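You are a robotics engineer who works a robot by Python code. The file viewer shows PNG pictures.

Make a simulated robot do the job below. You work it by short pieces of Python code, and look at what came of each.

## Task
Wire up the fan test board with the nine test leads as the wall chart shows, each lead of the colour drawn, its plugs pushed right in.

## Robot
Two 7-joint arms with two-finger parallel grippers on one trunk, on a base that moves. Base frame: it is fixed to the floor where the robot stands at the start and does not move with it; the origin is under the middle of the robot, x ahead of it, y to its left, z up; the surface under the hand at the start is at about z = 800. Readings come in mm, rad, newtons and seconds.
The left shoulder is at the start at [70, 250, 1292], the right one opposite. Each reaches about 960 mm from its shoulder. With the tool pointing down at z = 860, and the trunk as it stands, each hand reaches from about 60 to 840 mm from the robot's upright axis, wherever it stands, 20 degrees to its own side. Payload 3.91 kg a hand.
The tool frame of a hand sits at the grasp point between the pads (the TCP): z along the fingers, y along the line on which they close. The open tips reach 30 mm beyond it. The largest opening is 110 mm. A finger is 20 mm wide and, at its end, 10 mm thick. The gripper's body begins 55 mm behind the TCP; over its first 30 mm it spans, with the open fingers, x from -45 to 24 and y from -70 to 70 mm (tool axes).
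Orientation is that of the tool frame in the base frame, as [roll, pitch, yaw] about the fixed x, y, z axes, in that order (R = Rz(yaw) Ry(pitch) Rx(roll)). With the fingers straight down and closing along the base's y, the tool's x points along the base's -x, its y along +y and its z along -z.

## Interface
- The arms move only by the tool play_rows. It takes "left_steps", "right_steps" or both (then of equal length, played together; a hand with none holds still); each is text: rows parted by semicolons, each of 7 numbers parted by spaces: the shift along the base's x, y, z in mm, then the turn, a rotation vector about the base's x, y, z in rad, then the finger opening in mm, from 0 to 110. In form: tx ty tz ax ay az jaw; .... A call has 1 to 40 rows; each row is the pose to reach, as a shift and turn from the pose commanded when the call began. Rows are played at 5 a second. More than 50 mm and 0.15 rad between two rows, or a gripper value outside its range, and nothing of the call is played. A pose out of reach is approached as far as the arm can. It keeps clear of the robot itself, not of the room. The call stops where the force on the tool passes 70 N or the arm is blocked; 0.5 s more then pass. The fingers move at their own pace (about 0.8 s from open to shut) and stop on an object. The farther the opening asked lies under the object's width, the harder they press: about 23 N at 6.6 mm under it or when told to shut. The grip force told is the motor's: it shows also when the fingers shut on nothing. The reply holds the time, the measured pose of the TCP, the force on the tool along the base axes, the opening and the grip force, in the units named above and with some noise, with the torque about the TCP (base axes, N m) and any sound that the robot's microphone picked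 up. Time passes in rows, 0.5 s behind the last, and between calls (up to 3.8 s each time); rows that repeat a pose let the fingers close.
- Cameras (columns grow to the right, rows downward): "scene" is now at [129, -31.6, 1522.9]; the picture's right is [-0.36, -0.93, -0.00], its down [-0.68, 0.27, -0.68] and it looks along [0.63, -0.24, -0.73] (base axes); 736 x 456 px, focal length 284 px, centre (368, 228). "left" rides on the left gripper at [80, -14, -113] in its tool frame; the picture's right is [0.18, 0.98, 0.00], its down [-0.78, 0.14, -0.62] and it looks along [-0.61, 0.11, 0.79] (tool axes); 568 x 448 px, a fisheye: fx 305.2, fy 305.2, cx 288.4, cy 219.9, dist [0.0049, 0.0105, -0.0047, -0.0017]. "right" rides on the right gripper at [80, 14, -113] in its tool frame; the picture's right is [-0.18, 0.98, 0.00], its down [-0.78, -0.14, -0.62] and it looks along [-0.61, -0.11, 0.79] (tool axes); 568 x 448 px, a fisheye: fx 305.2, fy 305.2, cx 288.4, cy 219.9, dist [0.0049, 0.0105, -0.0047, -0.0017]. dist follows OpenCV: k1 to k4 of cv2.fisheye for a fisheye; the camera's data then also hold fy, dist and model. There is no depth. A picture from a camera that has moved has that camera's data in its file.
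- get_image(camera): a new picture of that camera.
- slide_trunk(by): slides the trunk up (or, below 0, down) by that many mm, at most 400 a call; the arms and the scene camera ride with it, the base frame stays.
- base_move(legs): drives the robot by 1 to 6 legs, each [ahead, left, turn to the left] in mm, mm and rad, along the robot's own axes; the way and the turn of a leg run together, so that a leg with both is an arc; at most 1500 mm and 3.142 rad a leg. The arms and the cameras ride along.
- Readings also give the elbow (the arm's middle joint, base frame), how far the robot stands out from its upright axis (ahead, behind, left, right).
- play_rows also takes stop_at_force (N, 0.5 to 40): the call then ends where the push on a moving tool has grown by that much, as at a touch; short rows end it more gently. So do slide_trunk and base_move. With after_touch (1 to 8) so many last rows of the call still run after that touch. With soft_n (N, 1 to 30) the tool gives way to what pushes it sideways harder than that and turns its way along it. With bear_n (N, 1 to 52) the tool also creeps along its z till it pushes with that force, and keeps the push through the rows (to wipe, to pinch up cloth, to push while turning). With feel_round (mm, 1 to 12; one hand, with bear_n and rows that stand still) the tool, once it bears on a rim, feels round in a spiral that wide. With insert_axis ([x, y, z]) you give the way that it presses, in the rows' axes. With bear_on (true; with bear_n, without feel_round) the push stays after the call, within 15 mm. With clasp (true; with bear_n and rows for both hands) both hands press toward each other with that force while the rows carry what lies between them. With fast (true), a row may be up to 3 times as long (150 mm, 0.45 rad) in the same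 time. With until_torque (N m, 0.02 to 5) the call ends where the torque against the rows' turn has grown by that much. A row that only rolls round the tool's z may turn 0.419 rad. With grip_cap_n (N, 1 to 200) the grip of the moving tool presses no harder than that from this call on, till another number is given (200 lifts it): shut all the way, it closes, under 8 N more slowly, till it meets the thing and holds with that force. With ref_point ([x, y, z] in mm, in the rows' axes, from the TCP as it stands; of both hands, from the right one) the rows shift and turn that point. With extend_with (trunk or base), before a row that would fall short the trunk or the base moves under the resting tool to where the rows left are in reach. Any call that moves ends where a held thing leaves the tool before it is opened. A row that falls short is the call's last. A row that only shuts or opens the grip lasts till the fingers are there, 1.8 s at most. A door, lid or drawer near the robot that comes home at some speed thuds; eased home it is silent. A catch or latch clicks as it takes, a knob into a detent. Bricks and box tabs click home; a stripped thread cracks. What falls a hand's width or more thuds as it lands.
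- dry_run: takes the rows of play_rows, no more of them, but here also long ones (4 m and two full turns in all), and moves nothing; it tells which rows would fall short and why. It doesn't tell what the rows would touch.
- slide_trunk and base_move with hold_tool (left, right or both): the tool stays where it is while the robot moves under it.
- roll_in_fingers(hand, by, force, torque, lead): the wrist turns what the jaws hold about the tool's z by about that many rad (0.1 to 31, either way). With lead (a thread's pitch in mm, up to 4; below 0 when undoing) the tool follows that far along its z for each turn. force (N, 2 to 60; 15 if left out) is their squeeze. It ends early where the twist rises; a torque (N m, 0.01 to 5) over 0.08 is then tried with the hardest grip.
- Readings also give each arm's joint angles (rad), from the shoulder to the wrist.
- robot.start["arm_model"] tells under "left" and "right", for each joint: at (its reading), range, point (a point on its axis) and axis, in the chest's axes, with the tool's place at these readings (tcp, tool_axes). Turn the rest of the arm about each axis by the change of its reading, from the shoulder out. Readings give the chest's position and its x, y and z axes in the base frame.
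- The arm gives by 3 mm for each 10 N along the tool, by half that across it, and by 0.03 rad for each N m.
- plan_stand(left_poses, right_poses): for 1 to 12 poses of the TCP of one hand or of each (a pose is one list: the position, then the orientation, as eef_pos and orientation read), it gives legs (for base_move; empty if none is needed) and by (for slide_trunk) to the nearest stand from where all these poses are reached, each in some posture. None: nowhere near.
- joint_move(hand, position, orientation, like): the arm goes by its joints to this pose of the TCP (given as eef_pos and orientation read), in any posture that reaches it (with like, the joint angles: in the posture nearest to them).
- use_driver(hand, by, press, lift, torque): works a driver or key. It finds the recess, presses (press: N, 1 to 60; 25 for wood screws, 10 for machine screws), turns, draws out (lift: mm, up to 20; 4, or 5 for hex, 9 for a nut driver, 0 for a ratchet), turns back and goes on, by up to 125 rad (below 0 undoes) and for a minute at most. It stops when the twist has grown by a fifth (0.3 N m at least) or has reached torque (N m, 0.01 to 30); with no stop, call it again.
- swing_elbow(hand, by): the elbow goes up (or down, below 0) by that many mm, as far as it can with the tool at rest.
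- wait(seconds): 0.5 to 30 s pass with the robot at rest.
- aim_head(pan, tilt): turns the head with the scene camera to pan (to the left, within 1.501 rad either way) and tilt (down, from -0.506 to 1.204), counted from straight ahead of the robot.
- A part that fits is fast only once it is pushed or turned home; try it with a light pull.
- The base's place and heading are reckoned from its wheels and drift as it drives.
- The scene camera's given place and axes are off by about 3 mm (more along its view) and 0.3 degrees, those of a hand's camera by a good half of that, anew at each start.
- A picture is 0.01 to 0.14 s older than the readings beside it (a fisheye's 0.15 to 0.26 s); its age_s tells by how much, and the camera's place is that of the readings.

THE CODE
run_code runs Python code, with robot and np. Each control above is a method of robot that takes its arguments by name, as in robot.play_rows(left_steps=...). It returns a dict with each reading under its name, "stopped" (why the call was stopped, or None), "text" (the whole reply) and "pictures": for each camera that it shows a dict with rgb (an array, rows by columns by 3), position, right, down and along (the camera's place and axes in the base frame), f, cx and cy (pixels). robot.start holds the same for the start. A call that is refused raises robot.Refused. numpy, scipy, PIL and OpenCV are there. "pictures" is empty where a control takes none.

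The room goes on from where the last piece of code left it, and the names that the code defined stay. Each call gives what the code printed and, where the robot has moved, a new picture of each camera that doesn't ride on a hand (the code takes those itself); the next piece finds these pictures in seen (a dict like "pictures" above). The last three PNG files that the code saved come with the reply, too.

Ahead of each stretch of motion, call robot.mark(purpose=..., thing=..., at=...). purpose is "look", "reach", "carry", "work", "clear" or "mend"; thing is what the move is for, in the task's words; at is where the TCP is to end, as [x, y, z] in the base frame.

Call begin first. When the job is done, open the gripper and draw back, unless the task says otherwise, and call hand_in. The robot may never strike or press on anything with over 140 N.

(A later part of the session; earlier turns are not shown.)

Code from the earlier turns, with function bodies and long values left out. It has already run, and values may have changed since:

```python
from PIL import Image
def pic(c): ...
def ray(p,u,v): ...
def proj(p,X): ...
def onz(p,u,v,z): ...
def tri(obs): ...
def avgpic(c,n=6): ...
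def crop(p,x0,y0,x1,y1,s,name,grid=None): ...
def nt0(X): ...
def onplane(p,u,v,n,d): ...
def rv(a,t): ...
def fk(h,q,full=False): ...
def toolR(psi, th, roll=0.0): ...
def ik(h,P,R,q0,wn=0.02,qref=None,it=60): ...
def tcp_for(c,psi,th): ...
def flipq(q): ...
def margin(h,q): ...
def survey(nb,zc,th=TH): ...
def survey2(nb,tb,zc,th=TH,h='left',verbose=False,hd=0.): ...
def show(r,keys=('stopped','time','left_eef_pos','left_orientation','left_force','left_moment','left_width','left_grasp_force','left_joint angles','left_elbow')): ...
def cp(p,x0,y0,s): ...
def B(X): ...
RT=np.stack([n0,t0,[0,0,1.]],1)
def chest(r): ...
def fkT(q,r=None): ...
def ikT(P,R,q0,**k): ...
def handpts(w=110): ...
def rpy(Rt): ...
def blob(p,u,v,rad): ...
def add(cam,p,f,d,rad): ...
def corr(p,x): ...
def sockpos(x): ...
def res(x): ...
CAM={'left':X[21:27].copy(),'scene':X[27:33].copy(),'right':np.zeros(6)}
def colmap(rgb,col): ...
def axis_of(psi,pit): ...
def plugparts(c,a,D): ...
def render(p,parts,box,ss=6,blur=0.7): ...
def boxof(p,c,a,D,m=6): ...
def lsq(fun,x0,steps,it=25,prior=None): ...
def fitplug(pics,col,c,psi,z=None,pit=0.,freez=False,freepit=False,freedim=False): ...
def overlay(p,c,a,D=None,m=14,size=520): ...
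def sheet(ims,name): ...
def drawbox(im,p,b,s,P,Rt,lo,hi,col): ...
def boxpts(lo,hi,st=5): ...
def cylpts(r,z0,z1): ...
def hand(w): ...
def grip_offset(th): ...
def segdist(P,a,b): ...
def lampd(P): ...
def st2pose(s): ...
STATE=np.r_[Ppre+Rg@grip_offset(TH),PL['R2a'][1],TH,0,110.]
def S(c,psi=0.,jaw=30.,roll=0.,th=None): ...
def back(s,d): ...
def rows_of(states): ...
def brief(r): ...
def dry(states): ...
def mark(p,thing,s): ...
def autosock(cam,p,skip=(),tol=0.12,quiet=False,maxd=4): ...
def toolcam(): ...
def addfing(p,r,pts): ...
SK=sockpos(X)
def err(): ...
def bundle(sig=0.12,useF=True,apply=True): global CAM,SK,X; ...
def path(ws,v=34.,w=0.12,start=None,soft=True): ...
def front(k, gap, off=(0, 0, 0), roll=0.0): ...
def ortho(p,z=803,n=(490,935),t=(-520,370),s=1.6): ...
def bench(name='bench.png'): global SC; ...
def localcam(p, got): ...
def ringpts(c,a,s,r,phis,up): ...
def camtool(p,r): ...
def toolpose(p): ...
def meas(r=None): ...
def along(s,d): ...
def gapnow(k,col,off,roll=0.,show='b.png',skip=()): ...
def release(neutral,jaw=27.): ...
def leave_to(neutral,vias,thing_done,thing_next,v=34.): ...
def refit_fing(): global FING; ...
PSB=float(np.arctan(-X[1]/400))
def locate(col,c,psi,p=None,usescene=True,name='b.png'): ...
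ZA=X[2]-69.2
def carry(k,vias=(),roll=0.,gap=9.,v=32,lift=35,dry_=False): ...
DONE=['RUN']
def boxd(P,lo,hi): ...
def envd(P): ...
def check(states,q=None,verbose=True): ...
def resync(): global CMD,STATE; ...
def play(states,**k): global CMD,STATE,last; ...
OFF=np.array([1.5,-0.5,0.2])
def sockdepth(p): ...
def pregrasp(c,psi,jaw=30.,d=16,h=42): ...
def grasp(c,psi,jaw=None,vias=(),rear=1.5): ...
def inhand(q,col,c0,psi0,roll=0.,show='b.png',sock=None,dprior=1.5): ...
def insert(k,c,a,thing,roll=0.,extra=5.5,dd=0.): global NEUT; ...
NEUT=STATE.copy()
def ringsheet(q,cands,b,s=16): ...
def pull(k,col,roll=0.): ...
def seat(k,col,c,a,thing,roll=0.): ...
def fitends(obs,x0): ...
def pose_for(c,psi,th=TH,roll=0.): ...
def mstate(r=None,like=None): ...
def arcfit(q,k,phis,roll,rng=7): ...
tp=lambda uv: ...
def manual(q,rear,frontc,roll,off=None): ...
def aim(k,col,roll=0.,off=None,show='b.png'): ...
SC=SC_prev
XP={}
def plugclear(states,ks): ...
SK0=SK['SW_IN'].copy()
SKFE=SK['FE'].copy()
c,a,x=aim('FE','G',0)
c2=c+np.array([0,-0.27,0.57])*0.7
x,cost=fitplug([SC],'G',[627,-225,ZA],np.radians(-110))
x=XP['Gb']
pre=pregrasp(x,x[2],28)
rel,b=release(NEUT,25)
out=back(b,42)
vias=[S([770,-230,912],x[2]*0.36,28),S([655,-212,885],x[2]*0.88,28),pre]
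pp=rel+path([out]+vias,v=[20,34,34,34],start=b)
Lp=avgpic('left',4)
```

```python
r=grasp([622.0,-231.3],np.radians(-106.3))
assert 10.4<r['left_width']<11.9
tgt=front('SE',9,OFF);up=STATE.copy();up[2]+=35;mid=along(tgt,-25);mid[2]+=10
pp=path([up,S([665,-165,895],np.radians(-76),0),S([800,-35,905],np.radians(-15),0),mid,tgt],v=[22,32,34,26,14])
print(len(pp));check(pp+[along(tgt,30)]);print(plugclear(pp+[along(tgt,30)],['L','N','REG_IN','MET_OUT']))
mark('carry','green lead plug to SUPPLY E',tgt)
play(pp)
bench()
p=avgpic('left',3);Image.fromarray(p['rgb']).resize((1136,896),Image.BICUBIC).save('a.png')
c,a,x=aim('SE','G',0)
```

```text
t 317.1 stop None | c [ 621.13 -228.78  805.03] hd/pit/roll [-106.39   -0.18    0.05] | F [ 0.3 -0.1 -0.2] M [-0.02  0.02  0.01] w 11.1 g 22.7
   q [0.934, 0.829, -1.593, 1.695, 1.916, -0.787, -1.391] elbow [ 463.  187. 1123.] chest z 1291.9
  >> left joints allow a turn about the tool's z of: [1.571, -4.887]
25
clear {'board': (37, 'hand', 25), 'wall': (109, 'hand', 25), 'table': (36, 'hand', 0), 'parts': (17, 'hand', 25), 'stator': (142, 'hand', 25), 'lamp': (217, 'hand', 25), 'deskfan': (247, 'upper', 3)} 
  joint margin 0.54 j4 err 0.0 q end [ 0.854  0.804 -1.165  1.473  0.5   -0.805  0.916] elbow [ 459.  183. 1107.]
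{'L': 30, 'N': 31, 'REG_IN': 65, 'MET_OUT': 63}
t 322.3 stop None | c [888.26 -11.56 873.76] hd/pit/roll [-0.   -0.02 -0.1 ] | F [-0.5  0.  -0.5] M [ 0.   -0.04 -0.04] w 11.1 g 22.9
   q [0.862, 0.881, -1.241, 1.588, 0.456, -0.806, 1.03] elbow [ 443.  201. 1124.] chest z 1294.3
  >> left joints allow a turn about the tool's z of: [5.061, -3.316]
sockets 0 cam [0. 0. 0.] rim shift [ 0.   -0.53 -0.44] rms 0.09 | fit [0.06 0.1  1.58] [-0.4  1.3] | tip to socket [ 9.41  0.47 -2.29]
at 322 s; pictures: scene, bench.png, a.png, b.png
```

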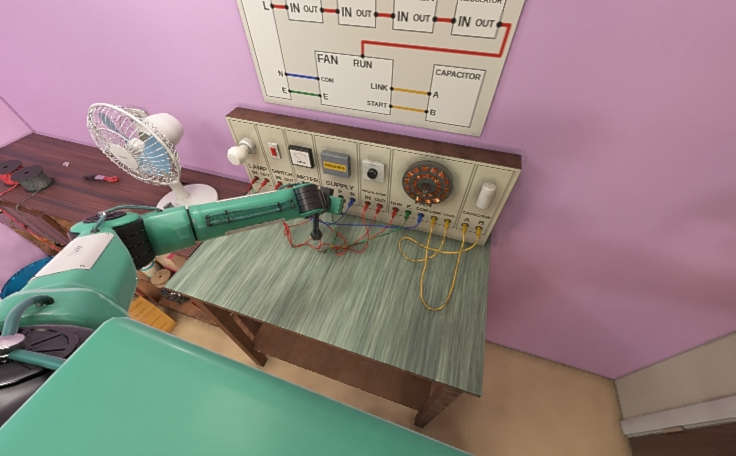

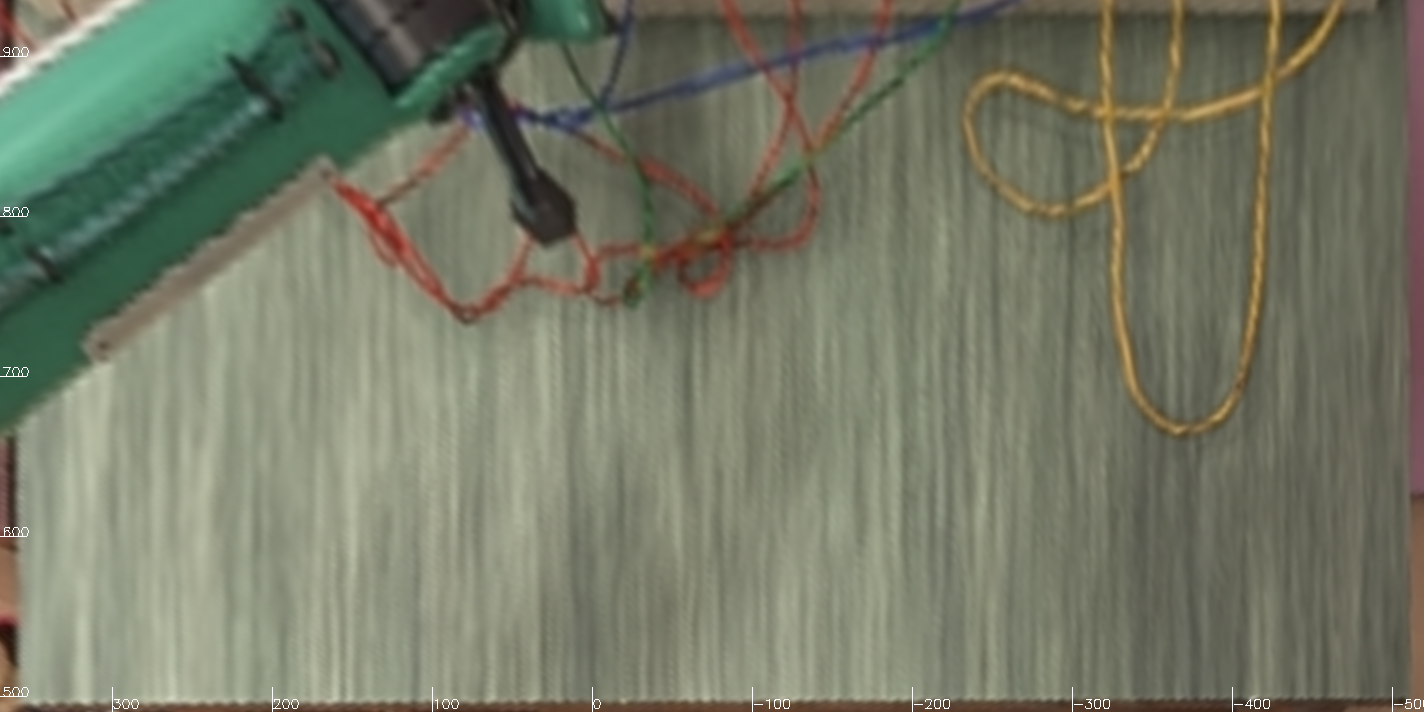

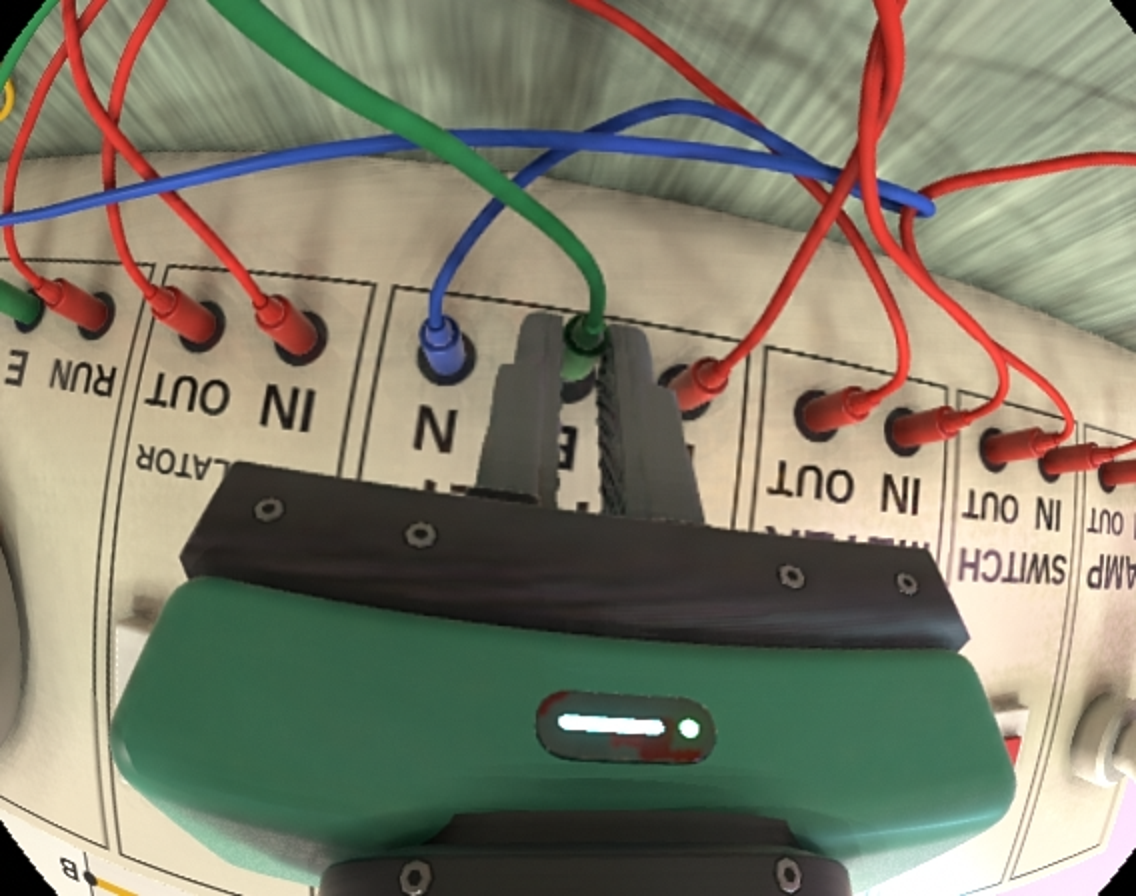

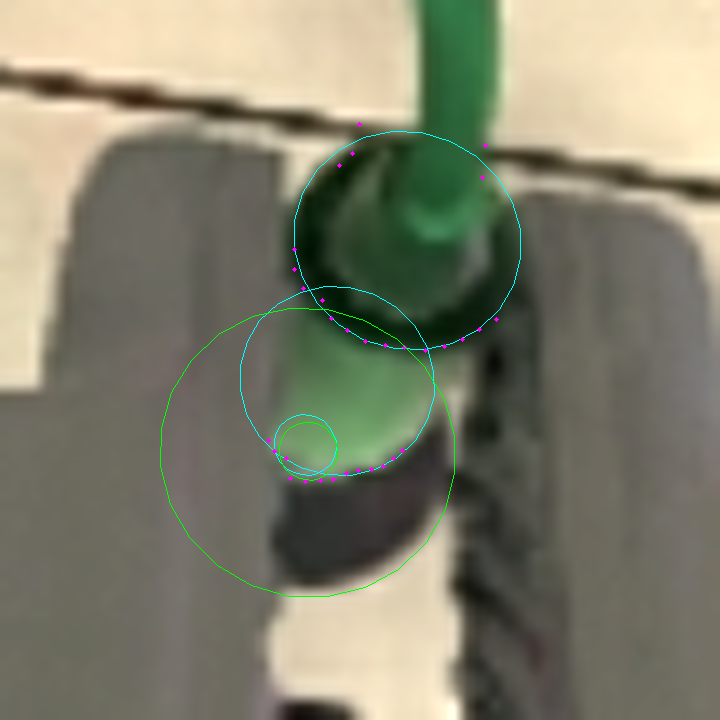

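```python
a2=(a+axis_of(PSB,0))/2;a2/=np.linalg.norm(a2);c2=c+(a-a2)*13.75-[0,0,0.2]
print(SK['SE']-c2-a2*29.75)
seat('SE','G',c2,a2,'green lead plug into SUPPLY E')
print(len(DONE),DONE)
```

```text
[ 9.41   0.365 -1.91 ]
t 324.4 stop None | c [911.26  -9.52 873.56] hd/pit/roll [0.1  0.6  0.17] | F [-18.9   0.2   5.4] M [-0.01  0.3   0.  ] w 11.1 g 22.5
   q [0.897, 0.829, -1.244, 1.492, 0.508, -0.791, 0.963] elbow [ 458.  188. 1124.] chest z 1292.5
  >> left joints allow a turn about the tool's z of: [5.061, -3.491]
  >> heard: snap
depth 25.4 lat [-0.    0.41 -1.41] push 18.9 snap True
t 325.2 stop None | c [911.   -10.94 873.68] hd/pit/roll [ 0.1  -0.04  0.08] | F [2.3 0.3 0.3] M [0.02 0.02 0.01] w 11.1 g 22.8
   q [0.885, 0.838, -1.236, 1.51, 0.483, -0.789, 0.983] elbow [ 455.  192. 1122.] chest z 1293.4
  >> left joints allow a turn about the tool's z of: [5.061, -3.491]
pull 2.3 moved -0.27
sockets 0 cam [0. 0. 0.] fit [0.24 0.24 1.63] [0.2 2. ] | face to socket [ 2.62 -0.1  -1.74] tip to socket [-13.37  -0.19  -2.31]
18 ['RUN', 'REG_OUT', 'REG_IN', 'MET_OUT', 'N', 'COM', 'B', 'START', 'SW_OUT', 'LAMP_IN', 'A', 'LINK', 'L', 'MET_IN', 'LAMP_OUT', 'SW_IN', 'FE', 'SE']
at 325 s; pictures: scene, c.png
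```

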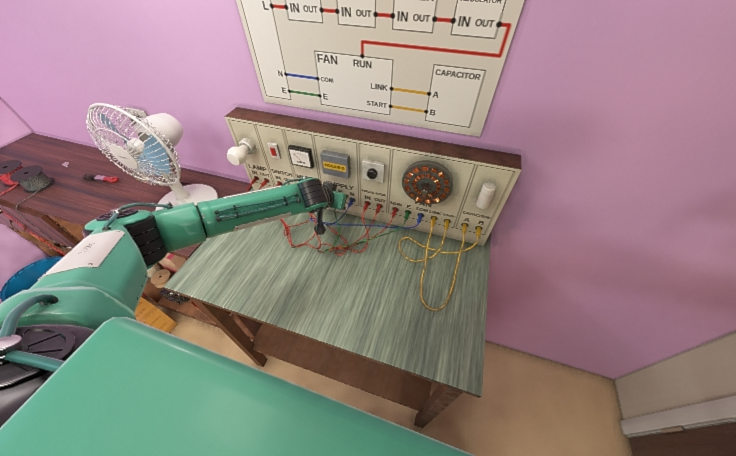

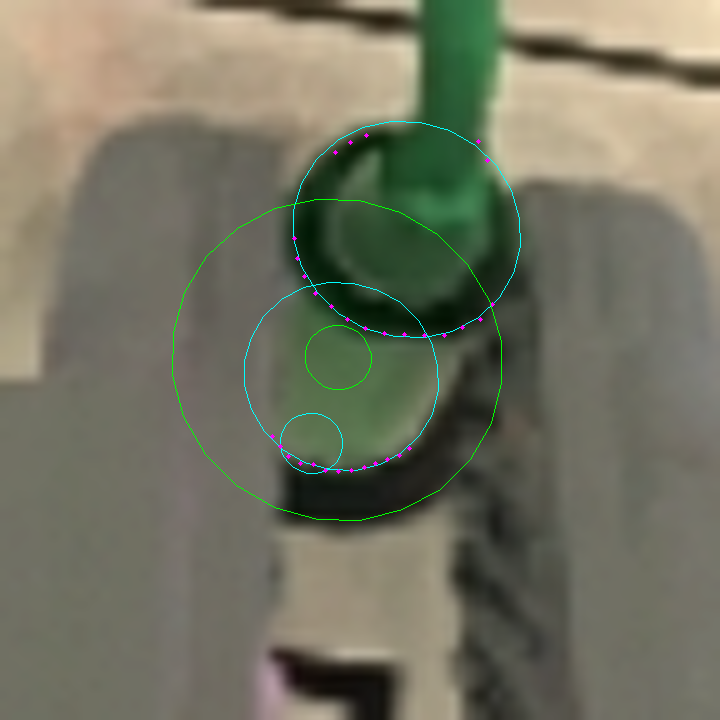

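```python
rel,b=release(NEUT,25);out=back(b,42)
fin=S([715,10,955],0,45)
pp=rel+path([out,fin],v=[20,32],start=b)
print(len(pp));check(pp);print(plugclear(pp,['L','N']))
dry(pp)
mark('clear','green lead plug',fin)
play(pp)
bench()
crop(SC,235,150,500,260,5,'a.png')
Lp=avgpic('left',8);Image.fromarray(Lp['rgb']).rotate(180).resize((1420,1120),Image.BICUBIC).save('b.png')
```

```text
13
clear {'board': (44, 'hand', 1), 'wall': (116, 'hand', 1), 'table': (96, 'hand', 1), 'parts': (25, 'hand', 1), 'stator': (144, 'hand', 2), 'lamp': (217, 'hand', 2), 'deskfan': (251, 'upper', 4)} 
  joint margin 0.32 j4 err 0.0 q end [ 0.721  1.277 -1.18   2.197  0.376 -0.973  1.237] elbow [ 330.  287. 1197.]
{'L': 31, 'N': 31}
13 rows: every row is in reach
t 328.5 stop None | c [714.4   11.24 956.02] hd/pit/roll [-0.21 -0.04  0.32] | F [0.1 0.4 0.3] M [ 0.01  0.05 -0.03] w 45.3 g 0.0
   q [0.756, 1.29, -1.22, 2.201, 0.372, -0.963, 1.246] elbow [ 329.  290. 1207.] chest z 1293.0
  >> left joints allow a turn about the tool's z of: [4.538, -3.316]
at 329 s; pictures: scene, bench.png, a.png, b.png
```

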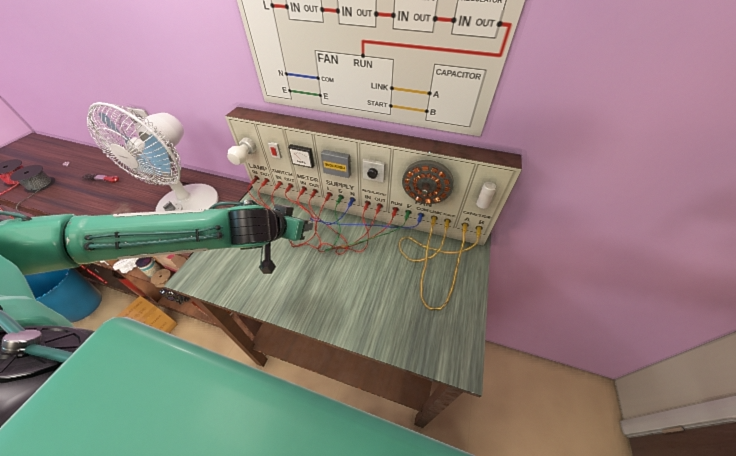

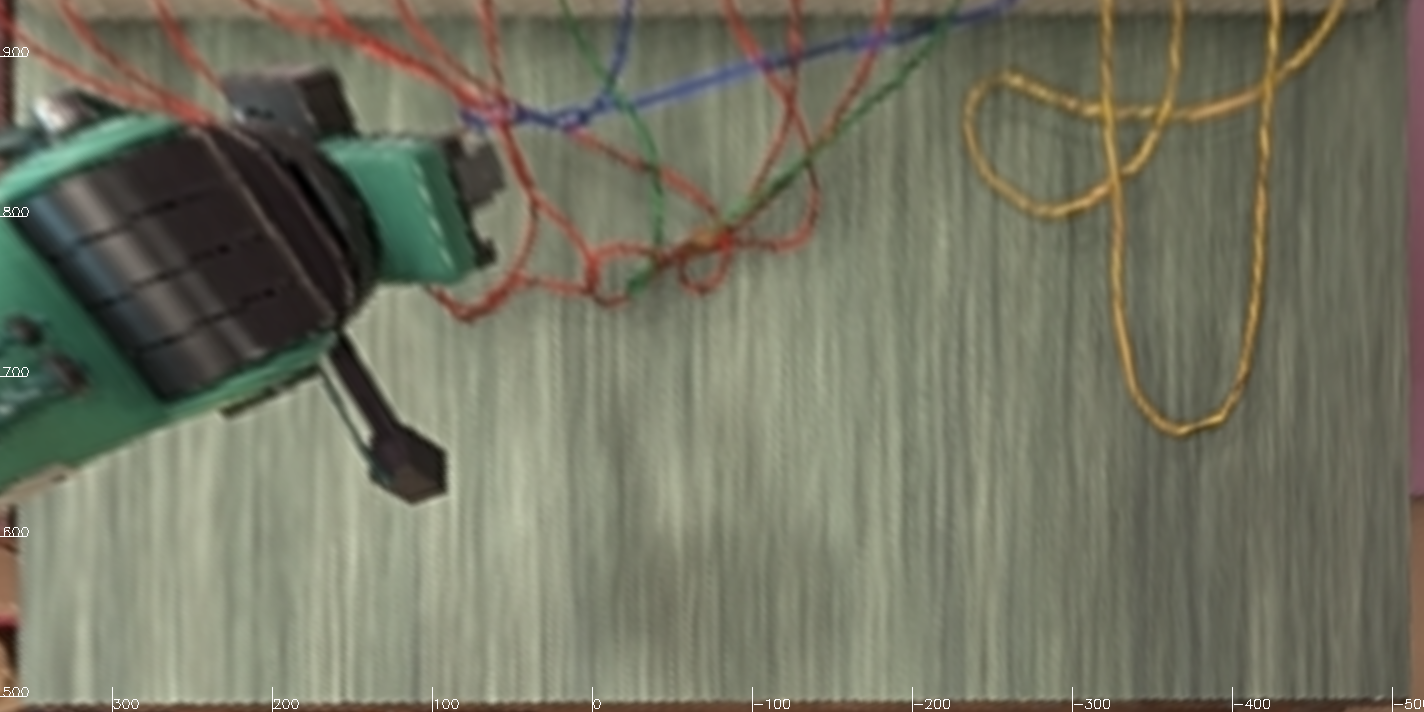

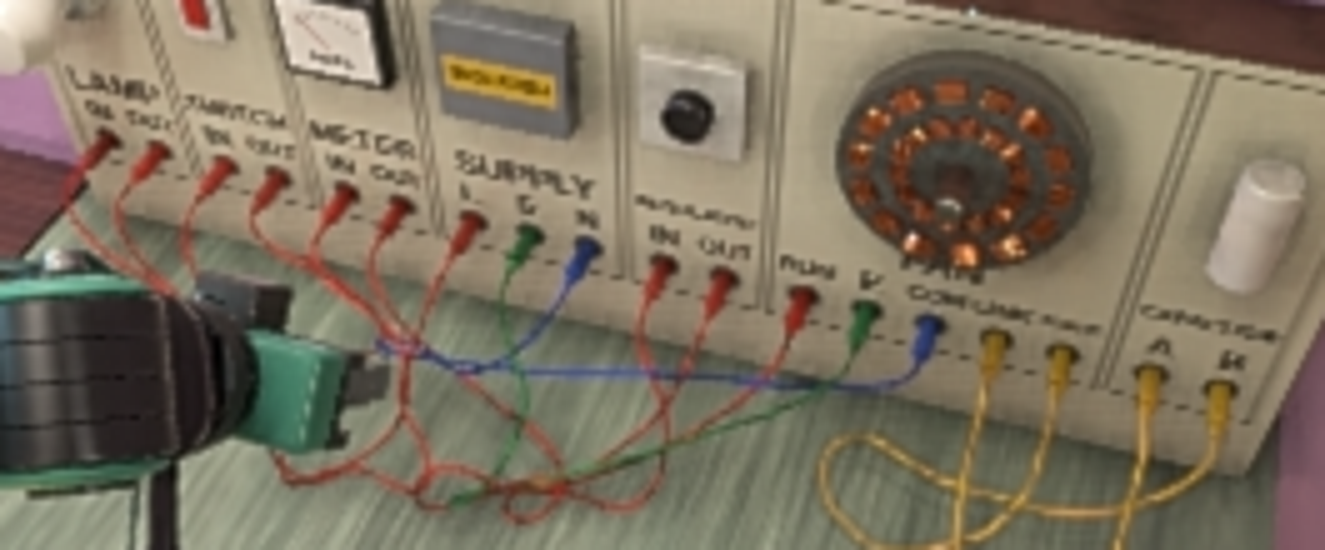

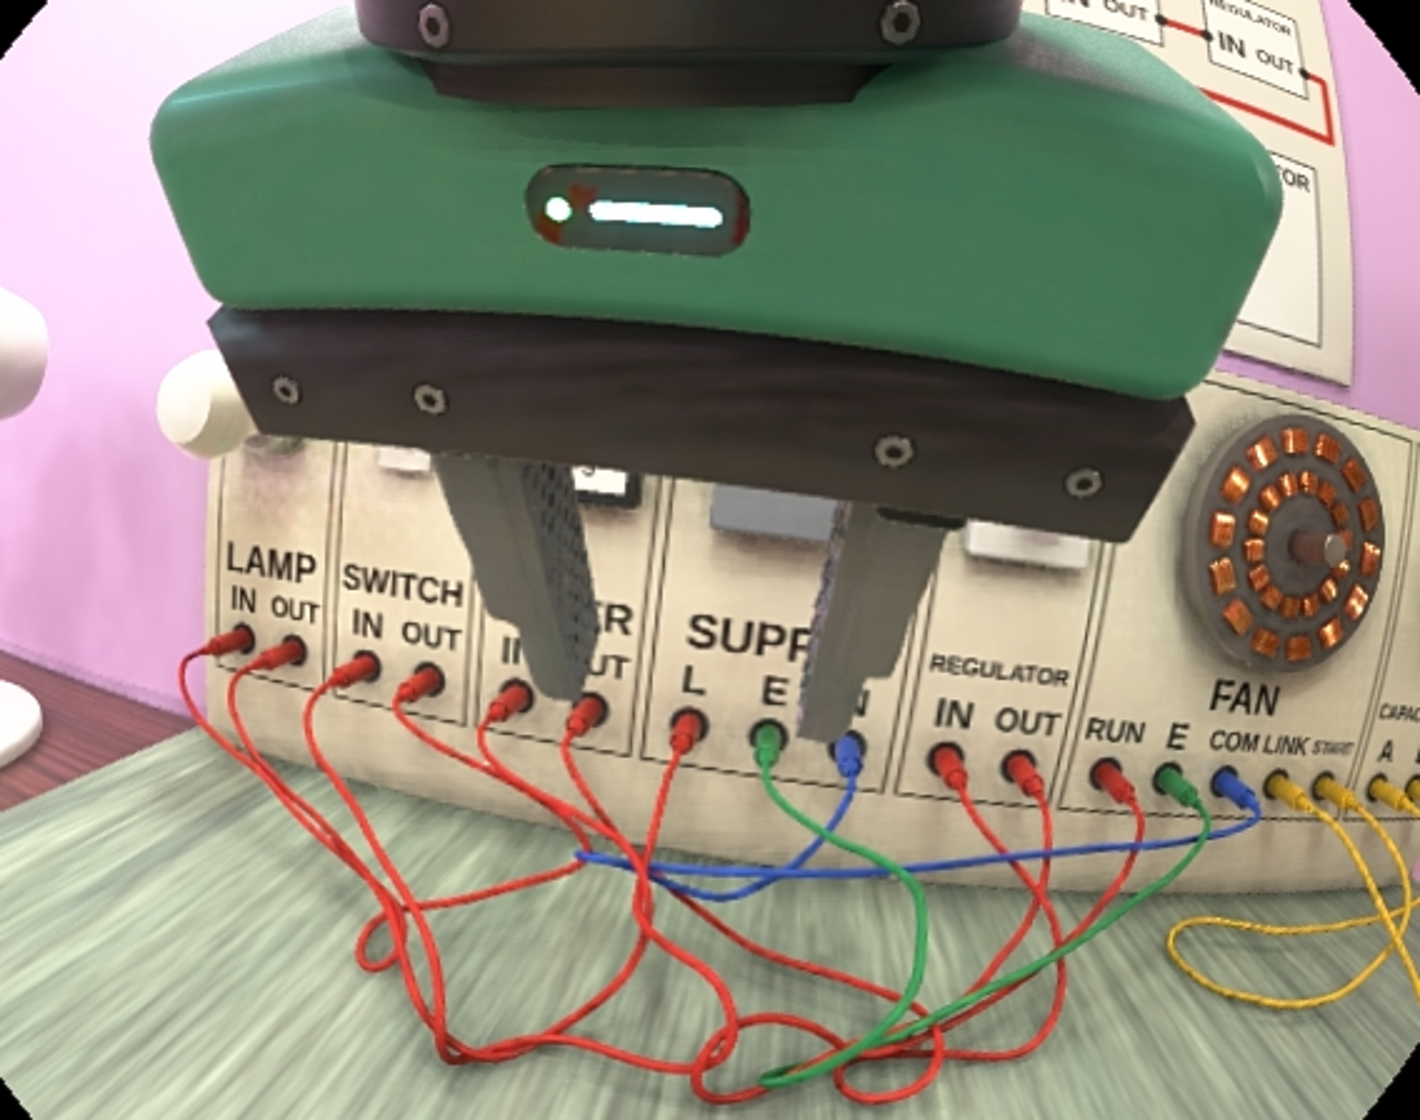

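```python
SK['SW_IN']=SK0
q=corr(Lp,CAM['left'])
ks=sorted(SK,key=lambda k:-SK[k][1]);ax=axis_of(PSB,0)
from PIL import ImageDraw
def tile(p,k,half,s,rot):
    cen=SK[k]-ax*14;uv=proj(p,B(cen)[None])[0]
    x0,y0=int(round(uv[0]))-half,int(round(uv[1]))-half
    im=Image.fromarray(p['rgb']).crop((x0,y0,x0+2*half,y0+2*half)).resize((2*half*s,2*half*s),Image.BICUBIC)
    d=ImageDraw.Draw(im);th=np.linspace(0,2*np.pi,25)
    ring=(SK[k]-ax*27.5)[None]+6*np.c_[0*th,np.cos(th),np.sin(th)]
    u=(proj(p,ring@RT.T)-[x0,y0]+0.5)*s;d.line([tuple(v) for v in u],fill=(0,255,255))
    if rot: im=im.rotate(180)
    ImageDraw.Draw(im).text((3,3),k,fill=(0,0,0));return im
for p,half,s,rot,nm in((q,16,7,True,'a.png'),(SC,9,12,False,'b.png')):
    W=2*half*s;sh=Image.new('RGB',(6*W,3*W))
    for i,k in enumerate(ks): sh.paste(tile(p,k,half,s,rot),((i%6)*W,(i//6)*W))
    sh.save(nm)
crop(SC,215,0,530,200,4,'c.png')
```

```text
at 329 s; pictures: a.png, b.png, c.png
```

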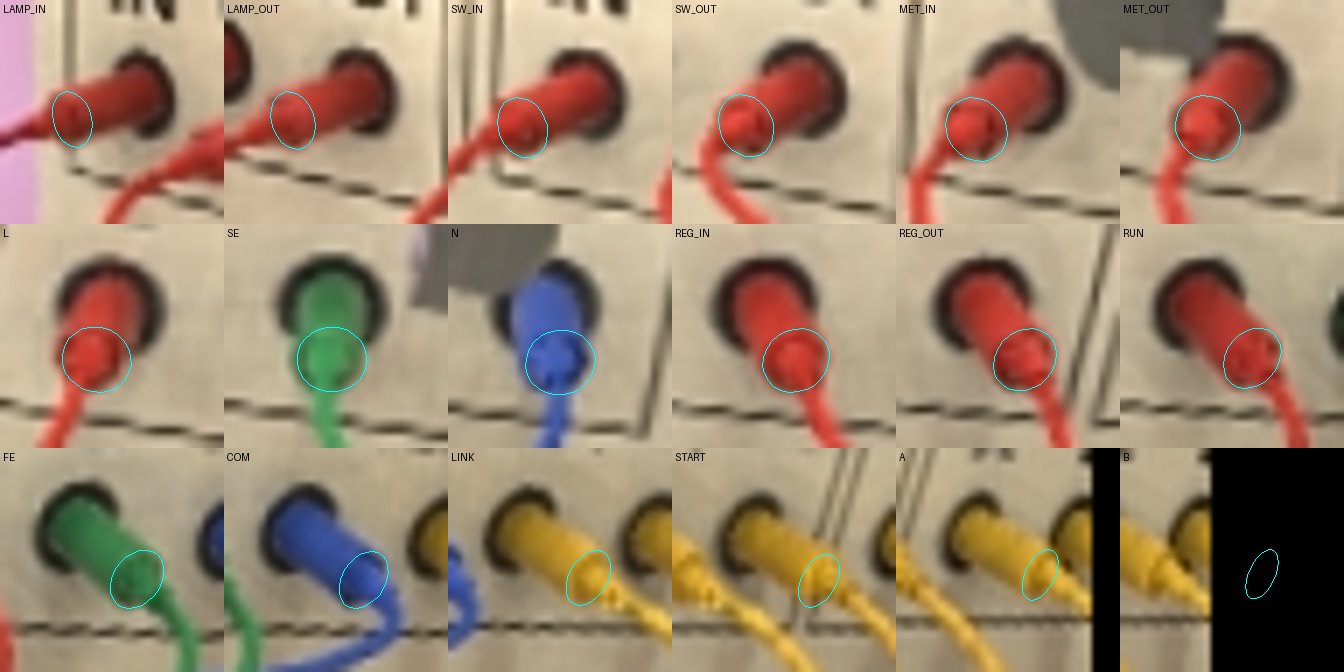

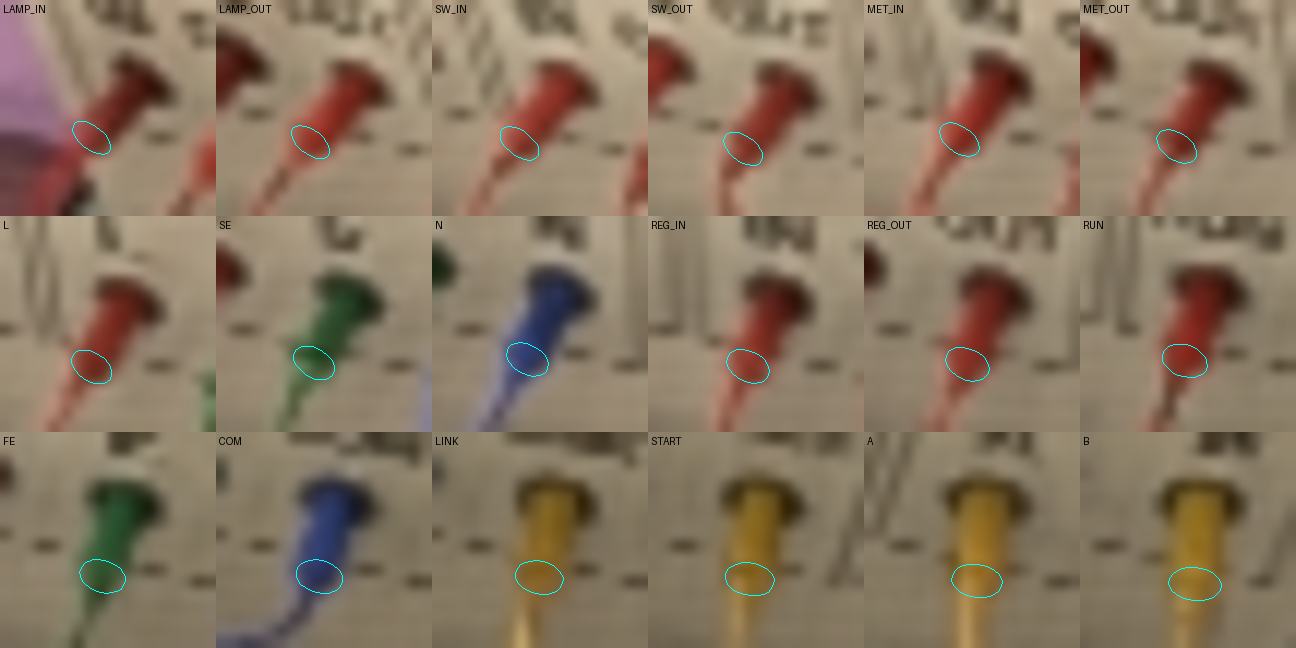

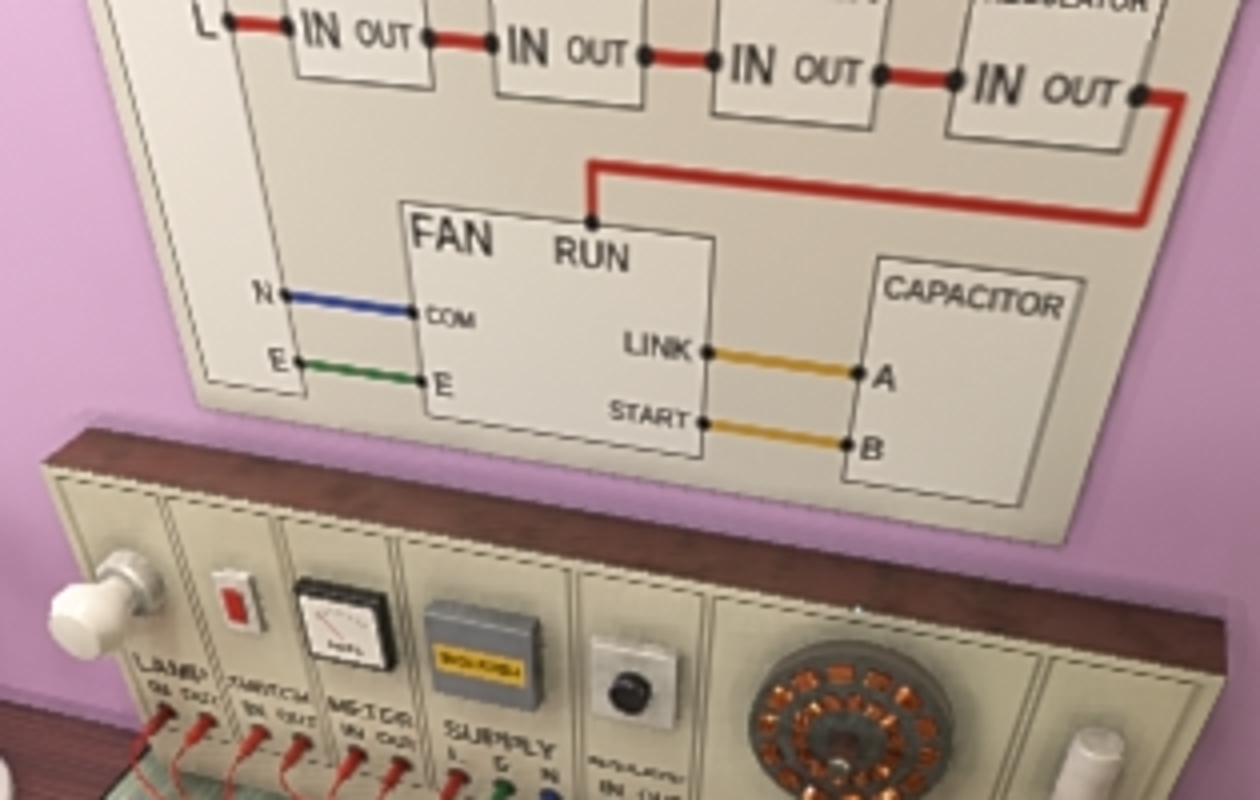

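Request:
hand_in()

```text
Handed in.
```

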